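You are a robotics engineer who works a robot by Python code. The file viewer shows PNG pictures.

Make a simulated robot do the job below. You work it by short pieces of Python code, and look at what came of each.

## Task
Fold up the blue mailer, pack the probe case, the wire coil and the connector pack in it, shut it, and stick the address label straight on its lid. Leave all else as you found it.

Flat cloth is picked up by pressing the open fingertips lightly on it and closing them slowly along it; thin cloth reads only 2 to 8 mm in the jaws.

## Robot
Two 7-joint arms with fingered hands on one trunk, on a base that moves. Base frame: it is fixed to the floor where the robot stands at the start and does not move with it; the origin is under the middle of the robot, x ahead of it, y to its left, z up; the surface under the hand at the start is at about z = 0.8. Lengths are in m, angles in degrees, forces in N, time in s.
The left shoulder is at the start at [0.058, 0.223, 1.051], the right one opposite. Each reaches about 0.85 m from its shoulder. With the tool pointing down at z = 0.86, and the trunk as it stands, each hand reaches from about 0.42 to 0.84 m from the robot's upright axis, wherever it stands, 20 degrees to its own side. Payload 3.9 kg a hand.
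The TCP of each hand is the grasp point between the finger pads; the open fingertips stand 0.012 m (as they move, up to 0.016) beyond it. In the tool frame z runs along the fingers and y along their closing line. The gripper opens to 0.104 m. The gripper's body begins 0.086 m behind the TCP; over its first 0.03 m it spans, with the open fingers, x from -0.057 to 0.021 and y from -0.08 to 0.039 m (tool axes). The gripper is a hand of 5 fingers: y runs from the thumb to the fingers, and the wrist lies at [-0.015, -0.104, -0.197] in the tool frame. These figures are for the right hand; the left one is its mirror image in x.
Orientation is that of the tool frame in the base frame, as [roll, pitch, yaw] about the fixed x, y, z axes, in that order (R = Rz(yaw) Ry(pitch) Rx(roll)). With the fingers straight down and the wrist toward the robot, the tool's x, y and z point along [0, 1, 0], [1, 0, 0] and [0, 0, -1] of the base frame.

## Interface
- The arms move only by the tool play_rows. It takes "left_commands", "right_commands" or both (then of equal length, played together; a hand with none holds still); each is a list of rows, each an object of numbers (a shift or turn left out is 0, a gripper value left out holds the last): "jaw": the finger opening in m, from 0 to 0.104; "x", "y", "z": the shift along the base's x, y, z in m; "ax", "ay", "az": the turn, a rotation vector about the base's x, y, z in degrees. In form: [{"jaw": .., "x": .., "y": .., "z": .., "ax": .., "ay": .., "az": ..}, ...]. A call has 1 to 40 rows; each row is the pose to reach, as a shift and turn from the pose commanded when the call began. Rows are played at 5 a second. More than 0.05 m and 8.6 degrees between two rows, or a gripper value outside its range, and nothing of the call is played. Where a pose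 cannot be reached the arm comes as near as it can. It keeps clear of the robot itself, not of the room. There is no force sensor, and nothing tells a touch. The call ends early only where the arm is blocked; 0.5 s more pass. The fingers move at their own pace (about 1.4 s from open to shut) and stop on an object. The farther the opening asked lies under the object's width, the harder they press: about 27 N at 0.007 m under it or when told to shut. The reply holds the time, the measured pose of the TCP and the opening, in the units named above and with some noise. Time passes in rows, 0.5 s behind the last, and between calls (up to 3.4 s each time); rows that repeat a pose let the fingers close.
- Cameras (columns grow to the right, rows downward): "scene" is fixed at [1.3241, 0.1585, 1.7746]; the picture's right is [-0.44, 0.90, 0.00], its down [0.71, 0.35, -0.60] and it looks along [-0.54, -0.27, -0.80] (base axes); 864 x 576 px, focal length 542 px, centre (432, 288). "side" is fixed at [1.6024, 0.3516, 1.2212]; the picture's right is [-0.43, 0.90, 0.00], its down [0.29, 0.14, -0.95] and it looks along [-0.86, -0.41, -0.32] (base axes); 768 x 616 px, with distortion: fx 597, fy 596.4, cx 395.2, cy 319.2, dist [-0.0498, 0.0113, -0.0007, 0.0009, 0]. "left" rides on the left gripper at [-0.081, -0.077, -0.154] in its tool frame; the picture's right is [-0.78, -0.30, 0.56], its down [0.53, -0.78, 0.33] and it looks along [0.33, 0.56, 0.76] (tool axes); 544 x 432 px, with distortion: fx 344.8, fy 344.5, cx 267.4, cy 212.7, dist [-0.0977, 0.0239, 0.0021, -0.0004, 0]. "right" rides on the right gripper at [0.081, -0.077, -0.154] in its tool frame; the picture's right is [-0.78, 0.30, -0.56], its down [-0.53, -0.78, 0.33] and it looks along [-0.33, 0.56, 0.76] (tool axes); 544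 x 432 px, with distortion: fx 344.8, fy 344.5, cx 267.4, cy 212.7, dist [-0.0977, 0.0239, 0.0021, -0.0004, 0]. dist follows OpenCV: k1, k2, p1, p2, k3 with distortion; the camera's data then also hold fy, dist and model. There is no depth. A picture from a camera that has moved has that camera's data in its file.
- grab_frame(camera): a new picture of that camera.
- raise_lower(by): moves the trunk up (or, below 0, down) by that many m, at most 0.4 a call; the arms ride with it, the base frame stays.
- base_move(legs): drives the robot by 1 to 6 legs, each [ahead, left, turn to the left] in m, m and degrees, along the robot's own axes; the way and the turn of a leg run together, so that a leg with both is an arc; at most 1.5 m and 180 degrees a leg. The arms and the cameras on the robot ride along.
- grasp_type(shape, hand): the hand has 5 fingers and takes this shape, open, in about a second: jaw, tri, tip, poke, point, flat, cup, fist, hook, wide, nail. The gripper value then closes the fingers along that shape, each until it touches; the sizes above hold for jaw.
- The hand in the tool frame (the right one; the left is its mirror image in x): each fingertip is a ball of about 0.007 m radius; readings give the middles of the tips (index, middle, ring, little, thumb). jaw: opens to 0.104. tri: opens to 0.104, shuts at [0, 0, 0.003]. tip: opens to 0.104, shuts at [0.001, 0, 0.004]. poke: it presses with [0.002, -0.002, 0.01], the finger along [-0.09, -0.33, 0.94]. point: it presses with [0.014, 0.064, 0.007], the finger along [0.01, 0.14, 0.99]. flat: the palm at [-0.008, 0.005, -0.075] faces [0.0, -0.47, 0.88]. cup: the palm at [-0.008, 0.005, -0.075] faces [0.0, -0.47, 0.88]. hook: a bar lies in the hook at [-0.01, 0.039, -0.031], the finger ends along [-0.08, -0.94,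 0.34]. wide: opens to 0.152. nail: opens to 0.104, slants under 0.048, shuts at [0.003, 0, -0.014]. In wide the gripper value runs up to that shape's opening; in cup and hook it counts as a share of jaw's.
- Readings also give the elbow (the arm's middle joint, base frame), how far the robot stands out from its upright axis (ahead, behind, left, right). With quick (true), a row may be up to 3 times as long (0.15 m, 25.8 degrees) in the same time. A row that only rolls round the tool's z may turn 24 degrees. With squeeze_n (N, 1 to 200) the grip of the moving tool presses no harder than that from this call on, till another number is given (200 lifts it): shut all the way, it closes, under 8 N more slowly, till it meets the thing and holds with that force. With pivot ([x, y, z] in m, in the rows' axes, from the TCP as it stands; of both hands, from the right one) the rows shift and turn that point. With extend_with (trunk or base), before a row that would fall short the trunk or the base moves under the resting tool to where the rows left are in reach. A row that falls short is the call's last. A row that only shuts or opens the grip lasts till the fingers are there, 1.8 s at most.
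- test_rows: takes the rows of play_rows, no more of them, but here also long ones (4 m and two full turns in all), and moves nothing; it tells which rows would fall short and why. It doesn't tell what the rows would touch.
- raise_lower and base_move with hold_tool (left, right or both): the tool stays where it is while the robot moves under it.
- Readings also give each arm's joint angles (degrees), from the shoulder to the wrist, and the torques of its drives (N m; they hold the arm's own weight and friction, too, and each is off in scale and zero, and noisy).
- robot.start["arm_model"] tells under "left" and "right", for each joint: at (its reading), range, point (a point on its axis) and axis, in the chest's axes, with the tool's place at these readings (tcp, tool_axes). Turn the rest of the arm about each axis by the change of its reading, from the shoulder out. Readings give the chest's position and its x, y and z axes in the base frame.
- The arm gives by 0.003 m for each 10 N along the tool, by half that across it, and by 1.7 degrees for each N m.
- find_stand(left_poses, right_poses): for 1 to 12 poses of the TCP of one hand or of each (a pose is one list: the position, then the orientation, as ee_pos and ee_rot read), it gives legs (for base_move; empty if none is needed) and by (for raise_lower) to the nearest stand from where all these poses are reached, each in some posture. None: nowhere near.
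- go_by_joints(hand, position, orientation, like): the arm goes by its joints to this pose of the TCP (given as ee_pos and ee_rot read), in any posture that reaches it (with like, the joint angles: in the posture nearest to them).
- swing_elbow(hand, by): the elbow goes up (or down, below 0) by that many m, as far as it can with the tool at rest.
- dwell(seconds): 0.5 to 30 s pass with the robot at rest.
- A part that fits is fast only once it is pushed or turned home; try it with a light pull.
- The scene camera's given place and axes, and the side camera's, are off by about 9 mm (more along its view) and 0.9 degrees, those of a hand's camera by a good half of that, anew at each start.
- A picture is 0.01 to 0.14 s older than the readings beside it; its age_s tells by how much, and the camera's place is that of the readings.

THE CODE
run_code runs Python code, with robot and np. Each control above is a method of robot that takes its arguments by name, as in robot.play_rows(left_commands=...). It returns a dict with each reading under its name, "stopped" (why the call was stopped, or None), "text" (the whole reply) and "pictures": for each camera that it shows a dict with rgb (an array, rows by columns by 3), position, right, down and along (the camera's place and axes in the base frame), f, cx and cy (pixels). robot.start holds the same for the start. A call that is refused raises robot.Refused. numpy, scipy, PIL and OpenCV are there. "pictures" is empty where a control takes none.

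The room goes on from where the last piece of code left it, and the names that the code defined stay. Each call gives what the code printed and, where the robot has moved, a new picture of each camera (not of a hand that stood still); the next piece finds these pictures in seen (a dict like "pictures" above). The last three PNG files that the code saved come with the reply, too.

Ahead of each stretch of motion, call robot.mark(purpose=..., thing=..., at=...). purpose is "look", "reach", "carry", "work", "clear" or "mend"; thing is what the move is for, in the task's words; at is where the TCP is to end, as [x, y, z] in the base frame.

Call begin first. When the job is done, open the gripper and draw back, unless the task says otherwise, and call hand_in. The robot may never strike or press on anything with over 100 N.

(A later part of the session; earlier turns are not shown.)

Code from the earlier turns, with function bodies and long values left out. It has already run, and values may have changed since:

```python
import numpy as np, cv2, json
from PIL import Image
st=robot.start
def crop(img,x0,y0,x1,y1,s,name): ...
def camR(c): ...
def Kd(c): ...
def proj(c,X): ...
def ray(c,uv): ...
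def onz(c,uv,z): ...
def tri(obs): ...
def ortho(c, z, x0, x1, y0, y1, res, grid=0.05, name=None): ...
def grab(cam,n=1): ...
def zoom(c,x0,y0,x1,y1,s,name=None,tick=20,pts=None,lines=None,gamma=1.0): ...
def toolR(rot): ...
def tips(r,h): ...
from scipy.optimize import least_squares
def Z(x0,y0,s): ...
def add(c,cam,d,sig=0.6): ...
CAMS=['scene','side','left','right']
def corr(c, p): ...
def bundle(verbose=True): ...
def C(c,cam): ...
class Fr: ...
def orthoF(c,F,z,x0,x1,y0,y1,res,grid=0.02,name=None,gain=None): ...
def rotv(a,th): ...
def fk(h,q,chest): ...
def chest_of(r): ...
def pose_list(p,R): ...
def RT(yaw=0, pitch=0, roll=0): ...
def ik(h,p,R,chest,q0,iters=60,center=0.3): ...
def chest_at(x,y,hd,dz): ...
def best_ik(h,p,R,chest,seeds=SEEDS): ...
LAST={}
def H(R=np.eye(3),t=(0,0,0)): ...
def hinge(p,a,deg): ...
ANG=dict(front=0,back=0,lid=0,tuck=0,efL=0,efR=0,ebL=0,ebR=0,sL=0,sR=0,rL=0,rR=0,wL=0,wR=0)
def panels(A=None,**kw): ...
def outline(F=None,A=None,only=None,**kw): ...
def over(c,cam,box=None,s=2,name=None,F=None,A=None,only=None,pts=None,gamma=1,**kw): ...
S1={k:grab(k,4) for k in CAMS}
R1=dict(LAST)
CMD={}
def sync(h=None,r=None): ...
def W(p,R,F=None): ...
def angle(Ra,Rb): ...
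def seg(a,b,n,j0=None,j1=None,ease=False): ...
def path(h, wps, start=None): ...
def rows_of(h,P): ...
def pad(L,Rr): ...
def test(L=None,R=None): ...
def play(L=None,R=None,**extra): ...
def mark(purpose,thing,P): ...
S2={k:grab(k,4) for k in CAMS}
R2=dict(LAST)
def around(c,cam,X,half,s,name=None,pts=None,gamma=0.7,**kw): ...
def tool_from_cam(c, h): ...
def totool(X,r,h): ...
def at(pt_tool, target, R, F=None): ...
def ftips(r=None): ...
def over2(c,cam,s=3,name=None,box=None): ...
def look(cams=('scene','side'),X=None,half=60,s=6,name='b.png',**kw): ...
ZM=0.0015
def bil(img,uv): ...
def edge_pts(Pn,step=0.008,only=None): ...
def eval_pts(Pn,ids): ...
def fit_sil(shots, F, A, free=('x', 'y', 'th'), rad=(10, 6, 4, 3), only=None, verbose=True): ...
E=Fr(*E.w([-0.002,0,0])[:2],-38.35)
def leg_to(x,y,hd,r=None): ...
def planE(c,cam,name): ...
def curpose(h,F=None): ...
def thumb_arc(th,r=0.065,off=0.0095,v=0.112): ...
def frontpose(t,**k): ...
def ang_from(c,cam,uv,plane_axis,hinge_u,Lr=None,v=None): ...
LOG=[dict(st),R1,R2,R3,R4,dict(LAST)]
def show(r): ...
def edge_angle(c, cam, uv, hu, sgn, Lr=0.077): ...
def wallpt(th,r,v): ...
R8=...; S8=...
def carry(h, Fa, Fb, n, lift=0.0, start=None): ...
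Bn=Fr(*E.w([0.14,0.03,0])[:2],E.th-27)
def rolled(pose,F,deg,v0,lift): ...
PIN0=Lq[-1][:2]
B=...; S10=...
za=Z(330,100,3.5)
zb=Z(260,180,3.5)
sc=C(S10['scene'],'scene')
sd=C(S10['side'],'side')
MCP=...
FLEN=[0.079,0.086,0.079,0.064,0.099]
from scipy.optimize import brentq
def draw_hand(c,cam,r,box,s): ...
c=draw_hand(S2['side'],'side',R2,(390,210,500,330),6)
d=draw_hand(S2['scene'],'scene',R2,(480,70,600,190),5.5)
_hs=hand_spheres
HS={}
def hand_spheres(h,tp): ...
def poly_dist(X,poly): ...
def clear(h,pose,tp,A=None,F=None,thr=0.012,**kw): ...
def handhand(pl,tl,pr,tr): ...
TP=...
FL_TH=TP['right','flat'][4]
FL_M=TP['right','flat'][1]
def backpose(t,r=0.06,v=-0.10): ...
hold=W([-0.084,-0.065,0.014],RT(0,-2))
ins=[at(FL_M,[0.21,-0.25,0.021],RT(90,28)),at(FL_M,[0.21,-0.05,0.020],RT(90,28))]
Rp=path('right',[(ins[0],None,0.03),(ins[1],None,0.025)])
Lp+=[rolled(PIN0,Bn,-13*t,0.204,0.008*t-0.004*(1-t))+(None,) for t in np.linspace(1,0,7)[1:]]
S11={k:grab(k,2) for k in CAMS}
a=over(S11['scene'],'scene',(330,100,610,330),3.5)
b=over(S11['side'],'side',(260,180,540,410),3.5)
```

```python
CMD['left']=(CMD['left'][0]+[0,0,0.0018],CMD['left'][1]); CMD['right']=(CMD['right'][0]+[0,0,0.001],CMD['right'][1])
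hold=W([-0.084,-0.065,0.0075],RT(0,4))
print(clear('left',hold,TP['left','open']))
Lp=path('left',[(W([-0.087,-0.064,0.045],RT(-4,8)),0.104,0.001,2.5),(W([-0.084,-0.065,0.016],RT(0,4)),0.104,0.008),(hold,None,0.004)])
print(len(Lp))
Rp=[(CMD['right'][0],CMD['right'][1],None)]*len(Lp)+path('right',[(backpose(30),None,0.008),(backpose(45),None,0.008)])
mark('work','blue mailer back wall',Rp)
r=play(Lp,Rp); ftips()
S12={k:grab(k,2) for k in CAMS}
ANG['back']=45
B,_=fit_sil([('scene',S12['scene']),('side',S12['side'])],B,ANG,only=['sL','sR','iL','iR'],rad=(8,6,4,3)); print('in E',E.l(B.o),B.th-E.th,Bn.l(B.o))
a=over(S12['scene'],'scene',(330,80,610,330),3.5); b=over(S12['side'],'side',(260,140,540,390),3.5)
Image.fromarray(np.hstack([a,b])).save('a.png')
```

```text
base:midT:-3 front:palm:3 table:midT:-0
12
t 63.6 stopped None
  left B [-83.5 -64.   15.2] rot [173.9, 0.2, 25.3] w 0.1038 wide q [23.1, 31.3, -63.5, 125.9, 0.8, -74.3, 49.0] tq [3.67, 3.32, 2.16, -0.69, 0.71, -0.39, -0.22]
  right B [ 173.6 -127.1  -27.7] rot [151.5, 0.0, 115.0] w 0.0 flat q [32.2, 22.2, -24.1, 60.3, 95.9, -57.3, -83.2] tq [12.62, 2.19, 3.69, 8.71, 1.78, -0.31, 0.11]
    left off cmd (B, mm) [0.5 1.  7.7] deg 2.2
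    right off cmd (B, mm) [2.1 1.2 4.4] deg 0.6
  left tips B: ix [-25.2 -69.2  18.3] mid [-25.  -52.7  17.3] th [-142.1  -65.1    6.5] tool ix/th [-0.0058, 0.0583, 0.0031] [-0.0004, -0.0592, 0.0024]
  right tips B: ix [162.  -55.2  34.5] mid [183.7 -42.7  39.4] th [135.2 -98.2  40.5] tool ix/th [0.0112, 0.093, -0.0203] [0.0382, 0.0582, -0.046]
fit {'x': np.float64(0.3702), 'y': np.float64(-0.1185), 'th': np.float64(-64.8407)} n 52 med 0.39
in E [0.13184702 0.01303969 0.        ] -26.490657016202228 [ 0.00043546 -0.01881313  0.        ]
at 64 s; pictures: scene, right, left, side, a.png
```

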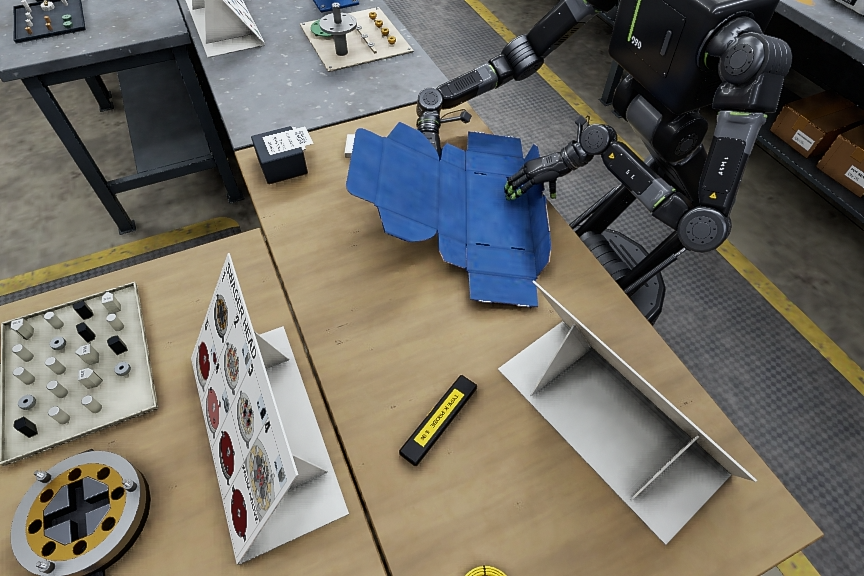

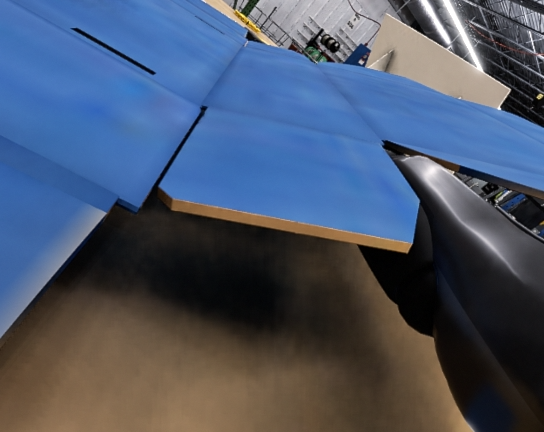

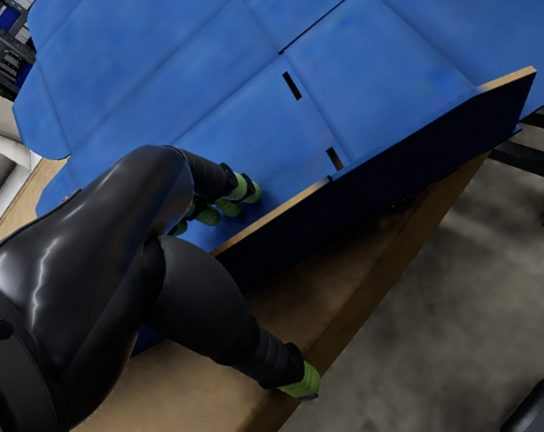

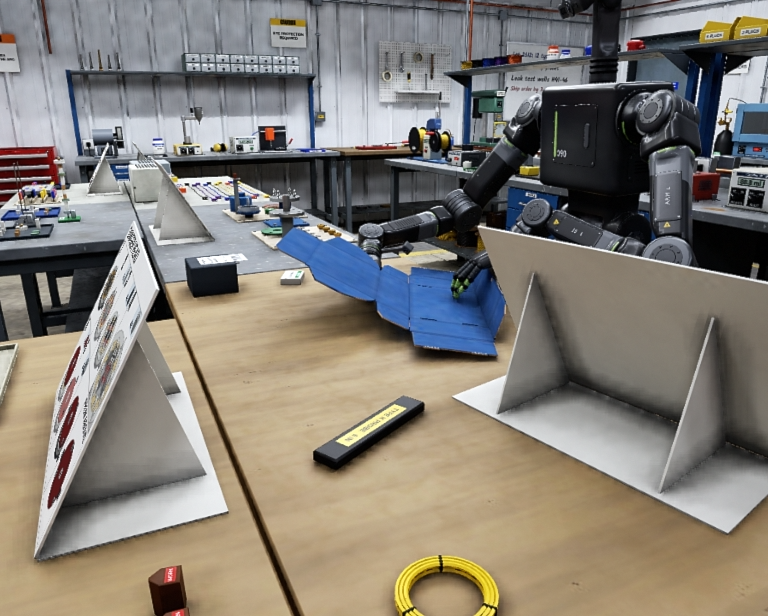

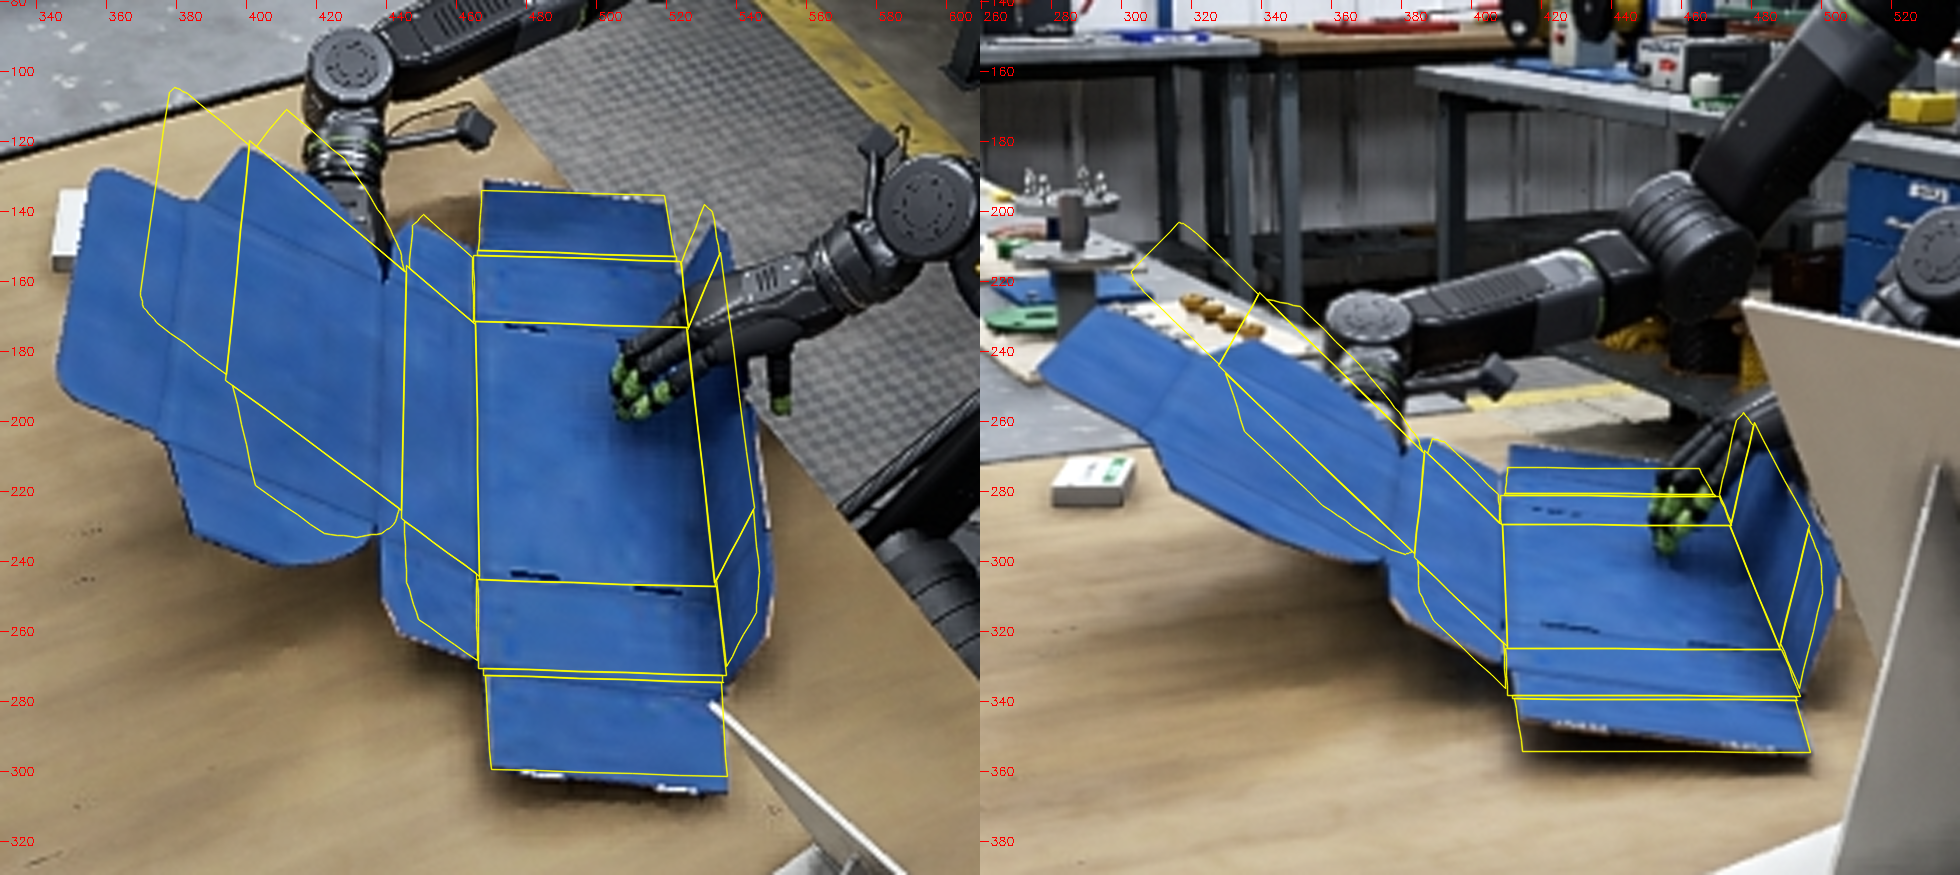

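```python
B=Fr(*Bn.w([-0.002,0.003,0])[:2],Bn.th+0.5)
def grav_basis(h,r):
    p,R,pts,axs=fk(h,r[h+'_joint angles'],chest_of(r)); g=np.array([0,0,-9.81]); cols=[]
    def tq(X,n): 
        t=-np.einsum('ij,ij->i',axs,np.cross(X-pts,g)); t[n:]=0; return t
    m=1 if h=='right' else -1
    cols=[tq((pts[2]+pts[3])/2,3),tq(pts[3],3),tq((pts[4]+pts[5])/2,5),tq(pts[5],5),tq(p+R@[-0.01*m,-0.03,-0.11],7)]
    base=tq(p,7)
    for d in([0.1*m,0,0],[0,0.1,0],[0,0,0.1]): cols.append(tq(p+R@d,7)-base)
    return np.array(cols).T,pts,axs,p,R
FREE={'left':[0.0,4.8,9.9,35.2,15.7,42.5,43.4,46.2],'right':[0.0,4.8,9.9,11.3,14.3,43.4,46.2,52.1,54.8]}
def fit_grav():
    rows=[];y=[];w=np.array([1/.6,1/.6,1/.4,1/.4,1/.12,1/.1,1/.05])
    for k,h in enumerate(('left','right')):
        for r in LOG:
            if r.get('time') in FREE[h] and 'left_joint angles' in r:
                G=grav_basis(h,r)[0]; Z_=np.zeros((7,14)); Z_[:,7*k:7*k+7]=np.eye(7)
                rows.append(np.c_[G,Z_]*w[:,None]); y.append(np.array(r[h+'_joint torques'])*w)
    A_=np.vstack(rows); y=np.concatenate(y); reg=np.diag(np.r_[[0.3]*5,[2]*3,w*0.7,w*0.7])
    x=np.linalg.lstsq(np.vstack([A_,reg]),np.r_[y,np.zeros(22)],rcond=None)[0]
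    print(np.round(x,2),'rms per joint',np.round(np.sqrt((((A_@x-y).reshape(-1,7)/w)**2).mean(0)),2)); return x
GX=fit_grav()
def force(h,r=None,pt=(0,0,0),F=None):
    r=r or LAST; G,pts,axs,p,R=grav_basis(h,r); k=0 if h=='left' else 1
    dt=np.array(r[h+'_joint torques'])-G@GX[:8]-GX[8+7*k:15+7*k]; X=p+R@np.array(pt)
    J=np.cross(axs,X-pts); w=np.array([1/.6,1/.6,1/.4,1/.4,1/.12,1/.1,1/.05])
    f,res=np.linalg.lstsq(J*w[:,None],dt*w,rcond=None)[:2]
    return np.round(f@(F or B).R,1),round(float(np.sqrt(res[0]/4)),1)   # force the hand puts on the world, box axes
for pt in([0.003,0.058,0.01],[0,0,-0.07]): print('left',pt,force('left',pt=pt))
for pt in(FL_TH,[0.009,0.04,-0.075]): print('right',pt,force('right',pt=pt))
for r in LOG:
    if r.get('time') in(30.3,): print(force('left',r,pt=[0,-0.03,0]),force('right',r,pt=[0,0.02,0.01]))
    if r.get('time') in(59.7,54.8): print(r['time'],force('left',r),force('right',r,pt=FL_TH))
```

```text
[ 1.6   0.61  5.35 -2.29  0.91 -0.01  0.23 -0.1  -1.87 -0.02  1.07 -0.93
  0.07 -0.17 -0.22 -1.62  0.46  0.09  0.38  0.11  0.08  0.02] rms per joint [0.6  0.72 0.27 0.3  0.06 0.09 0.02]
left [0.003, 0.058, 0.01] (array([  7.2,  -1.9, -15.9]), 0.7)
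left [0, 0, -0.07] (array([  5.3,  -2.6, -17.3]), 1.5)
right [ 0.0411  0.0574 -0.0477] (array([-3.5,  2.8,  2.5]), 2.2)
right [0.009, 0.04, -0.075] (array([-3.6,  2.7,  3.3]), 2.6)
(array([ 2.7,  1.8, -1.6]), 0.7) (array([ -1.2,  -3. , -14.5]), 1.7)
54.8 (array([ 0.3, -1.6,  0.2]), 1.4) (array([-0.2,  0. ,  0. ]), 0.7)
59.7 (array([-0.5, -0.2, -0. ]), 1.5) (array([-0.3,  0.3,  0.6]), 2.2)
at 64 s; pictures: none, as the robot has not moved
```

```python
Rp=path('right',[(backpose(t),None,0.008) for t in range(52,102,7)])
Lp=[(CMD['left'][0]+[0,0,-0.001],CMD['left'][1],None)]
mark('work','blue mailer back wall',Rp)
r=play(Lp,Rp); ftips(); print(force('left',pt=[0.003,0.058,0.01]),force('right',pt=FL_TH))
S13={k:grab(k,2) for k in CAMS}
ANG['back']=98
B,_=fit_sil([('scene',S13['scene']),('side',S13['side'])],B,ANG,only=['sL','sR','iL','iR'],rad=(8,6,4,3)); print('in E',E.l(B.o),B.th-E.th,Bn.l(B.o))
def both(S,name='a.png',b1=(400,60,640,330),b2=(340,130,580,400),s=3.8,**kw):
    a=over(S['scene'],'scene',b1,s,**kw); b=over(S['side'],'side',b2,s,**kw); n=min(len(a),len(b))
    Image.fromarray(np.hstack([a[:n],b[:n]])).save(name)
both(S13)
```

```text
t 65.9 stopped None
  left B [-84.9 -66.    7.7] rot [175.1, 0.3, 24.9] w 0.1039 wide q [23.3, 31.1, -63.6, 125.2, 1.9, -74.4, 48.6] tq [7.05, 1.4, 4.36, 3.0, -0.03, 0.03, -0.26]
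  right B [ 128.1 -133.5    1.4] rot [160.5, -0.1, 123.4] w 0.0 flat q [33.3, 28.5, -32.9, 75.9, 88.7, -60.9, -67.8] tq [11.33, 3.24, 3.77, 7.0, 1.04, -0.18, -0.03]
    left off cmd (B, mm) [-2.3  1.3  1.2] deg 1.0
    right off cmd (B, mm) [ 2.6 -1.8  3.3] deg 0.3
  left tips B: ix [-26.6 -72.    9.6] mid [-21.2 -56.6   8.8] th [-143.7  -66.2    0.3] tool ix/th [-0.0058, 0.0583, 0.0031] [-0.0004, -0.0592, 0.0024]
  right tips B: ix [106.2 -55.5  52. ] mid [125.2 -39.2  54.4] th [  77.3 -104.8   65.2] tool ix/th [0.0105, 0.0926, -0.0209] [0.0462, 0.0549, -0.0482]
(array([ 2. , -0.5, -5.5]), 1.4) (array([-4.1,  1.9, -1.2]), 1.3)
fit {'x': np.float64(0.3849), 'y': np.float64(-0.1157), 'th': np.float64(-64.5538)} n 131 med 0.7
in E [0.1416289  0.02435148 0.        ] -26.203754715715824 [ 0.00401573 -0.00429337  0.        ]
at 66 s; pictures: scene, right, left, side, a.png
```

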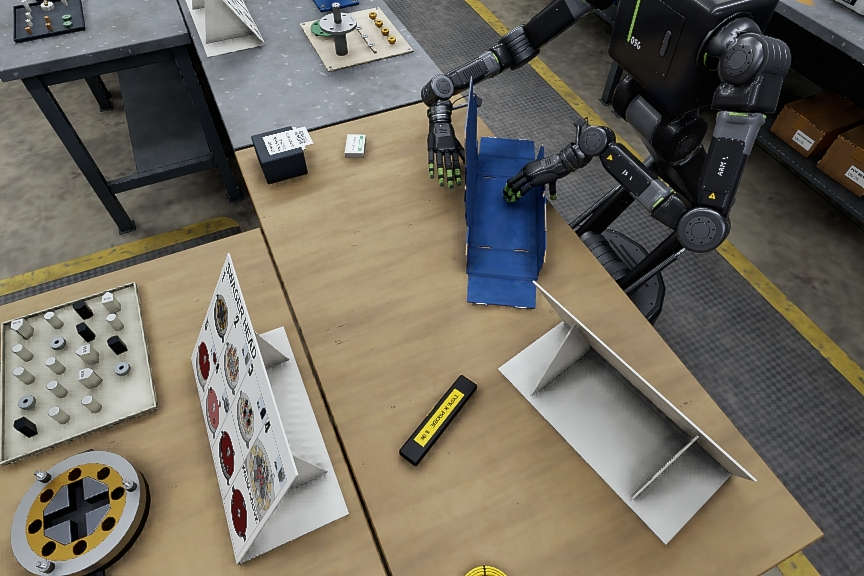

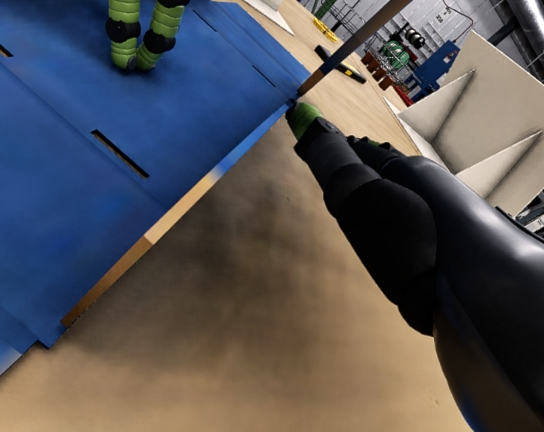

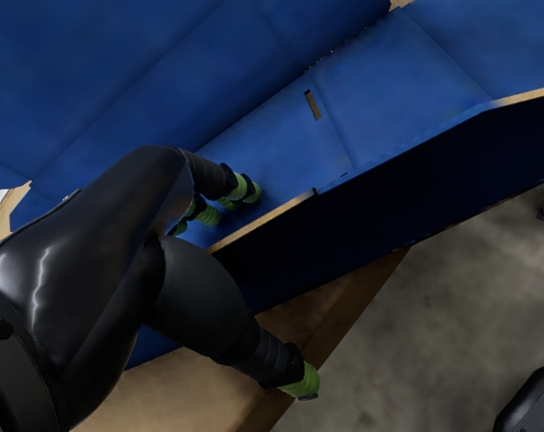

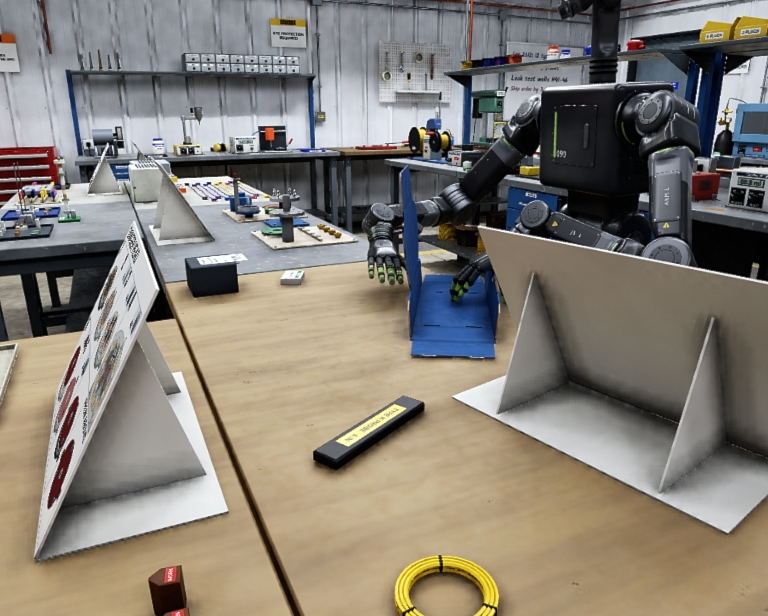

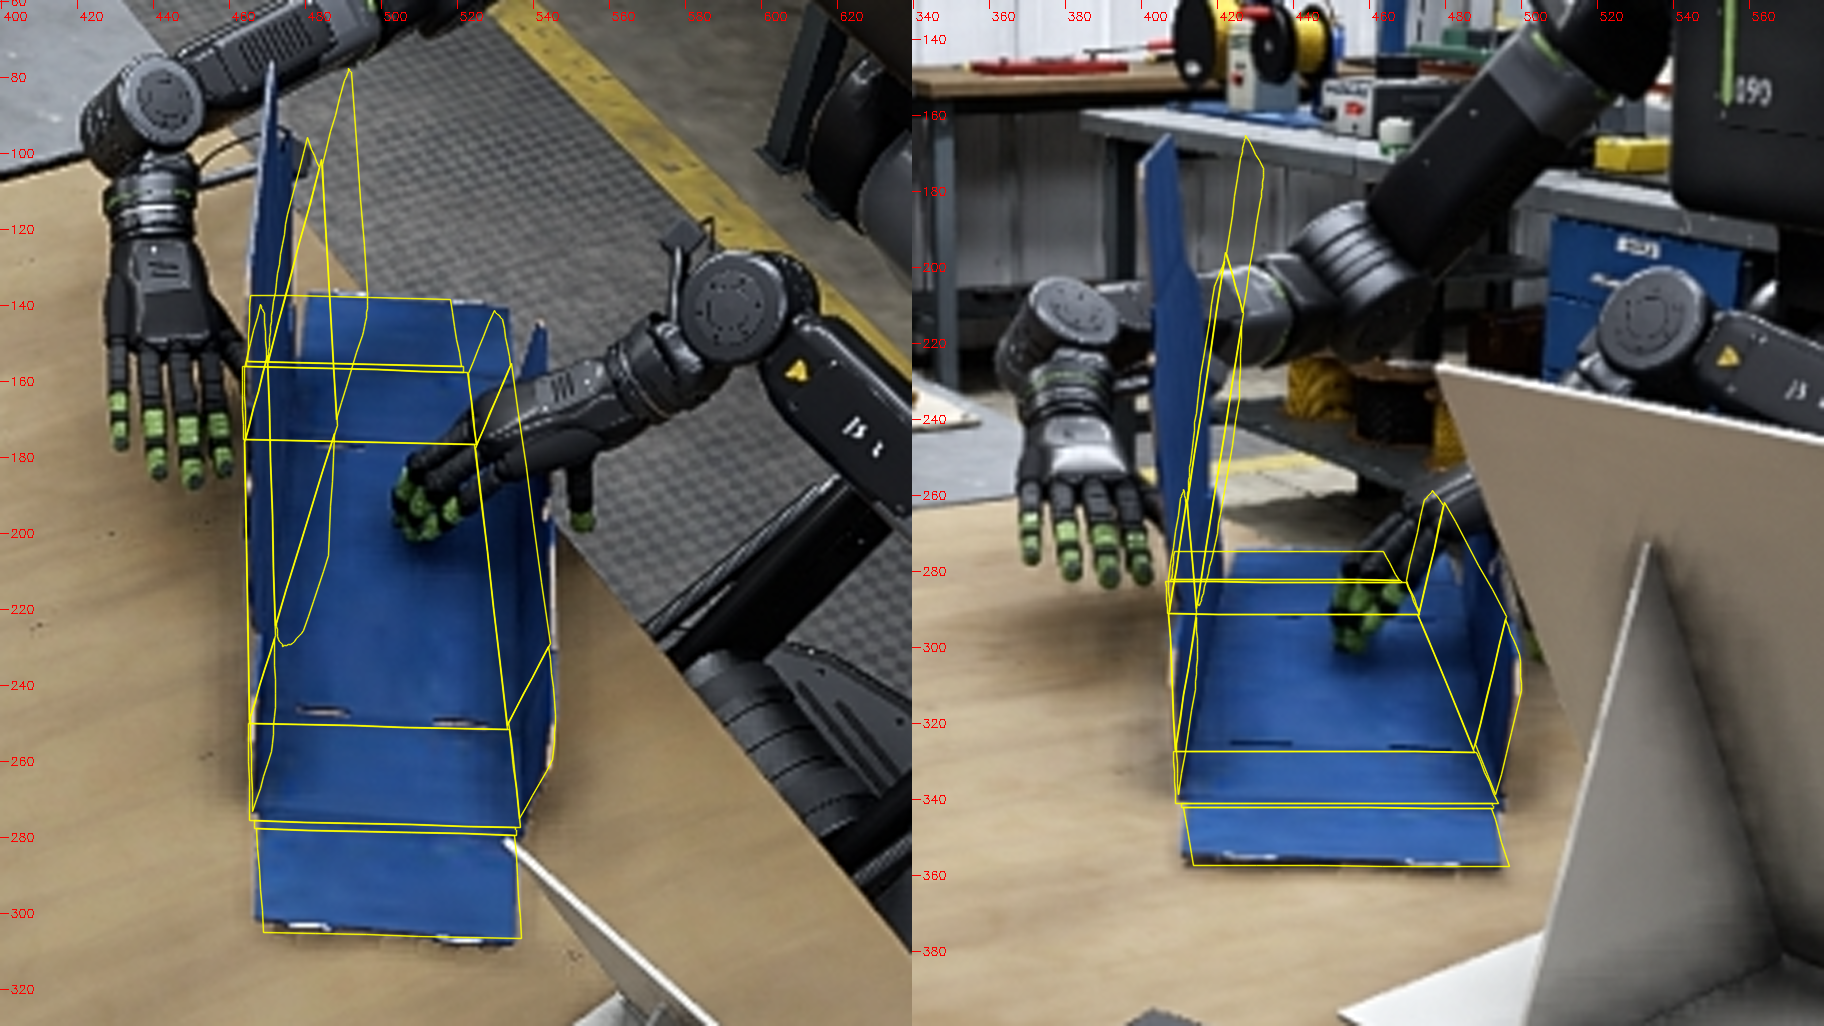

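```python
FEAT={'sLf':('base',(43,124.3)),'sLn':('base',(-43,124.3)),'sRf':('base',(43,-124.3)),'sRn':('base',(-43,-124.3))}
def feat(Pn,k):
    if isinstance(k,str): return np.array([FEAT[k][1][0]/1000,FEAT[k][1][1]/1000,0.003])
    return Pn[k[0]][k[1]]
def fit_pts(obs,F,A,free=('x','y','th')):
    A=dict(A); x0=np.array([dict(x=F.o[0],y=F.o[1],th=F.th).get(k,A.get(k)) for k in free],float)
    def mk(x):
        d=dict(zip(free,x)); F2=Fr(d.get('x',F.o[0]),d.get('y',F.o[1]),d.get('th',F.th)); A2=dict(A); A2.update({k:float(v) for k,v in d.items() if k in A}); return F2,A2
    cs=[C(c,cam) for cam,c,k,uv in obs]
    def res(x):
        F2,A2=mk(x); Pn=panels(A2)
        return np.concatenate([(proj(cc,F2.w(feat(Pn,k)))-np.array(uv))*(0.4 if cam in('left','right') else 1) for cc,(cam,c,k,uv) in zip(cs,obs)]+[(x-x0)*np.array([10 if k in('x','y') else 0.01 for k in free])])
    s=least_squares(res,x0,x_scale=[0.001 if k in('x','y') else 1 for k in free],loss='soft_l1')
    F2,A2=mk(s.x); print({k:round(float(v),4 if k in('x','y') else 1) for k,v in zip(free,s.x)},'res',np.round(s.fun[:2*len(obs)],1),'in E',np.round(E.l(F2.o)[:2],4),round(F2.th-E.th,1))
    return F2,A2
za=Z(400,60,3.8); zb=Z(340,130,3.8)
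obs=[('scene',S13['scene'],k,za(*p)) for k,p in[('sLf',(322,710)),('sLn',(460,722)),('sRf',(340,447)),(('iL',2),(256,919)),(('iL',3),(513,944)),(('iR',3),(510,309)),(('iR',2),(308,292))]]
obs+=[('right',S13['right'],'sRf',(121,153)),('left',S13['left'],'sRn',(312,104)),('side',S13['side'],('tuck',5),zb(1168-912,137)),('side',S13['side'],('tuck',4),zb(1143-912,160)),('right',S13['right'],('ebR',2),(152,238))]
obs=[o for o in obs if o[2]!='sRn']+[('left',S13['left'],'sRf',(312,104))]
B,ANG=fit_pts(obs,B,ANG,('x','y','th','back','lid')); ftips()
both(S13); over(S13['left'],'left',None,2,'b.png');
```

```text
{'x': 0.3763, 'y': -0.0982, 'th': -69.4, 'back': 85.0, 'lid': -0.9} res [ 0.5 -0.2  0.2 -0.1  0.4 -1.  -0.3  0.5 -0.1  0.3 -0.2 -0.5  0.2 -0.2
  0.  -0.2  0.4 -1.5 -0.3  0.7  0.3 -0.3  0.6 -1.2] in E [0.124  0.0328] -31.1
  left tips B: ix [ -7.9 -65.2   9.6] mid [ -3.7 -49.4   8.8] th [-125.1  -68.7    0.3] tool ix/th [-0.0058, 0.0583, 0.0031] [-0.0004, -0.0592, 0.0024]
  right tips B: ix [123.2 -38.2  52. ] mid [140.8 -20.4  54.4] th [ 98.3 -89.6  65.2] tool ix/th [0.0105, 0.0926, -0.0209] [0.0462, 0.0549, -0.0482]
at 66 s; pictures: a.png, b.png
```

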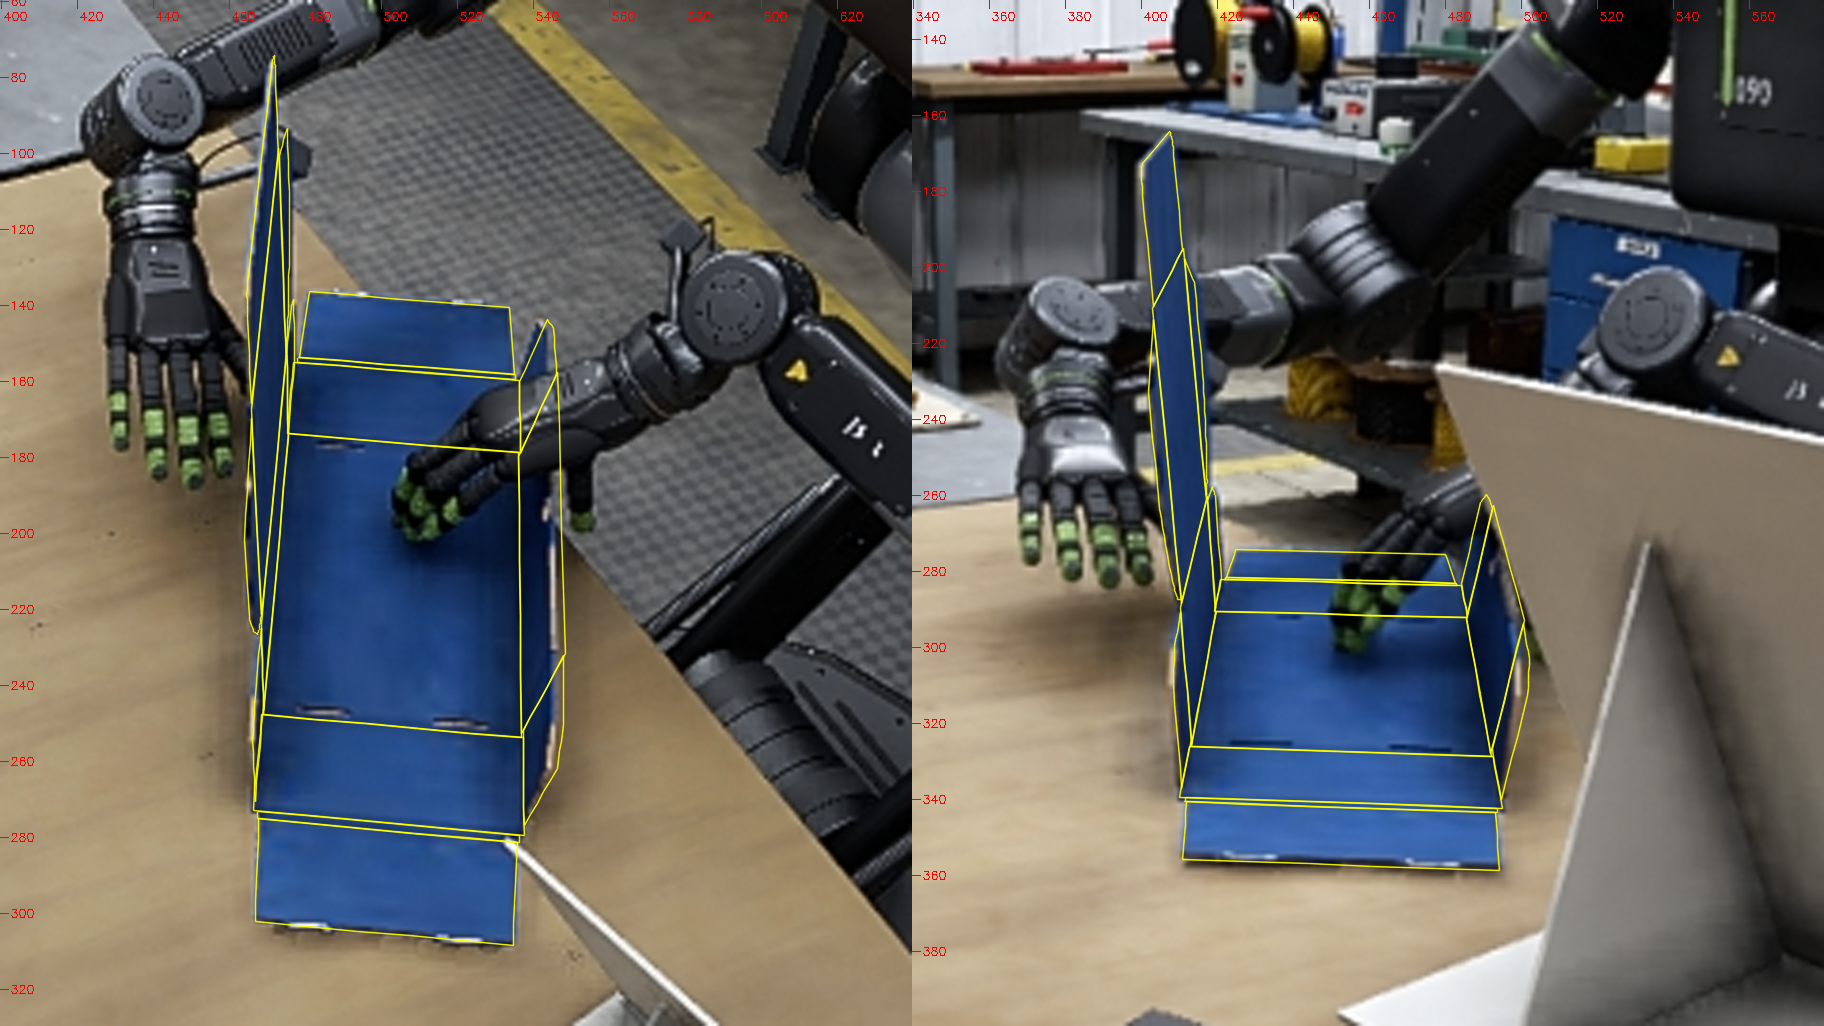

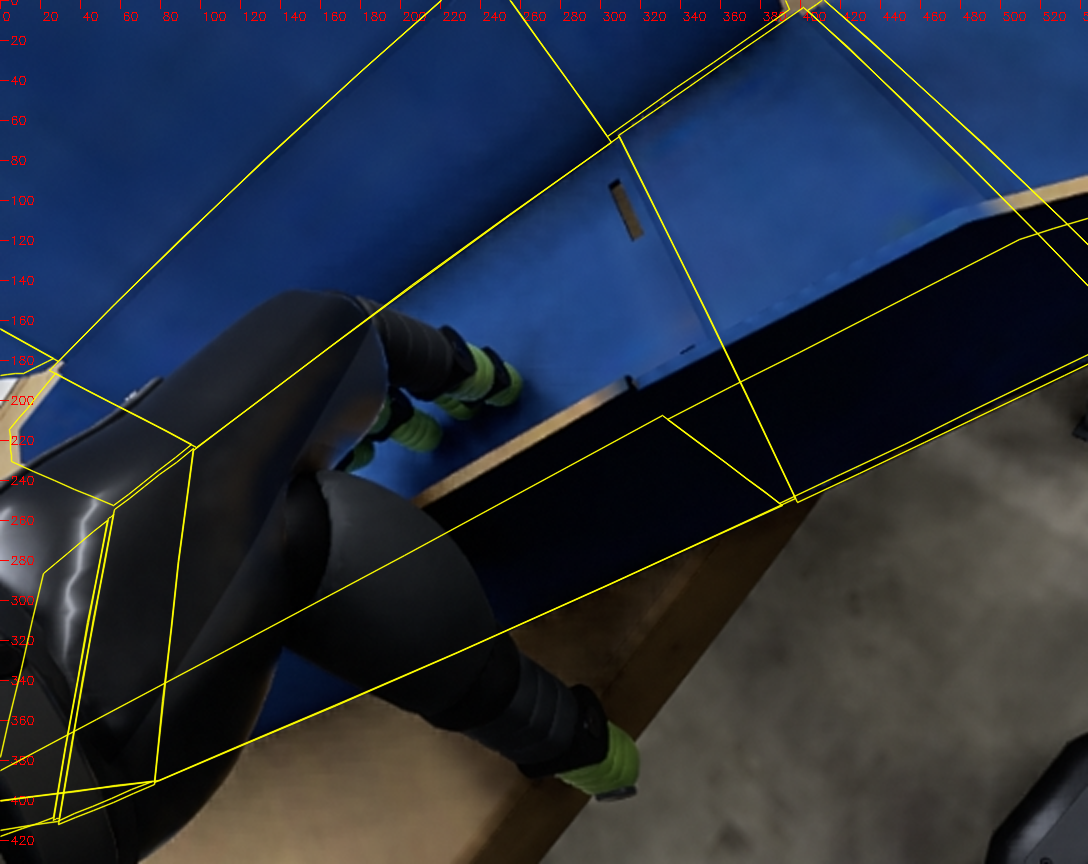

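```python
ANG['front']=85
def meas(h): return (np.array(LAST[h+'_ee_pos']),toolR(LAST[h+'_ee_rot']))
for t in(115,122,130): print(t,clear('left',meas('left'),TP['left','open'],back=t,lid=3,thr=0.02))
CMD['right']=(CMD['right'][0]+B.R@[0.001,-0.001,0.003],CMD['right'][1])
FL_TH=np.array([0.044,0.056,-0.048])
Rp=[(CMD['right'][0],CMD['right'][1],None)]*2+path('right',[(backpose(t,r=0.063,v=-0.085),None,0.007) for t in (92,99,106,113,120,126,132)])
Rp+=[Rp[-1]]
Lp=path('left',[((CMD['left'][0]+[0,0,-0.003],CMD['left'][1]),None,0.0015)])
mark('work','blue mailer back wall',Rp)
r=play(Lp,Rp); ftips(); print(force('left',pt=[0.003,0.058,0.01]),force('right',pt=FL_TH))
S14={k:grab(k,2) for k in CAMS}
ANG['back']=128
B,_=fit_sil([('scene',S14['scene']),('side',S14['side'])],B,ANG,only=['iL','iR'],rad=(5,4,3)); print('in E',E.l(B.o),B.th-E.th)
both(S14); over(S14['right'],'right',None,2,'b.png');
```

```text
115 base:midT:-2 front:th:-3 table:midT:1
122 base:midT:-2 front:th:-3 table:midT:1
130 base:midT:-2 front:th:-3 tuck:wrist:19 table:midT:1
t 69.2 stopped None
  left B [-63.  -63.8   7.8] rot [174.6, 0.3, 25.0] w 0.0949 wide q [23.3, 31.1, -63.5, 125.0, 1.6, -74.0, 48.5] tq [4.62, 2.87, 2.69, 1.29, 0.54, -0.57, -0.24]
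  right B [  97.2 -113.4   -4.9] rot [161.6, 0.0, 120.2] w 0.0 flat q [25.8, 30.9, -34.7, 89.4, 80.6, -54.1, -56.0] tq [8.14, 2.43, 3.01, 7.55, 0.92, -0.03, -0.02]
    left off cmd (B, mm) [1.1 1.2 4.3] deg 1.5
    right off cmd (B, mm) [1.1 1.8 3.2] deg 0.6
  left tips B: ix [ -4.3 -65.1  10.2] mid [ -5.9 -49.3   9.4] th [-119.5  -68.     1.5] tool ix/th [-0.0058, 0.0583, 0.0031] [0.0002, -0.057, 0.0009]
  right tips B: ix [ 72.2 -34.4  44.6] mid [ 91.9 -18.2  46.3] th [ 52.7 -81.4  57.4] tool ix/th [0.0115, 0.0935, -0.0211] [0.0386, 0.0566, -0.0468]
(array([  1.8,  -0.4, -10.2]), 0.7) (array([-5.5,  3.6, -2.3]), 1.9)
fit {'x': np.float64(0.376), 'y': np.float64(-0.0944), 'th': np.float64(-69.7981)} n 79 med 0.26
in E [0.12143979 0.0355798  0.        ] -31.44808991850757
at 70 s; pictures: scene, right, side, a.png, b.png
```

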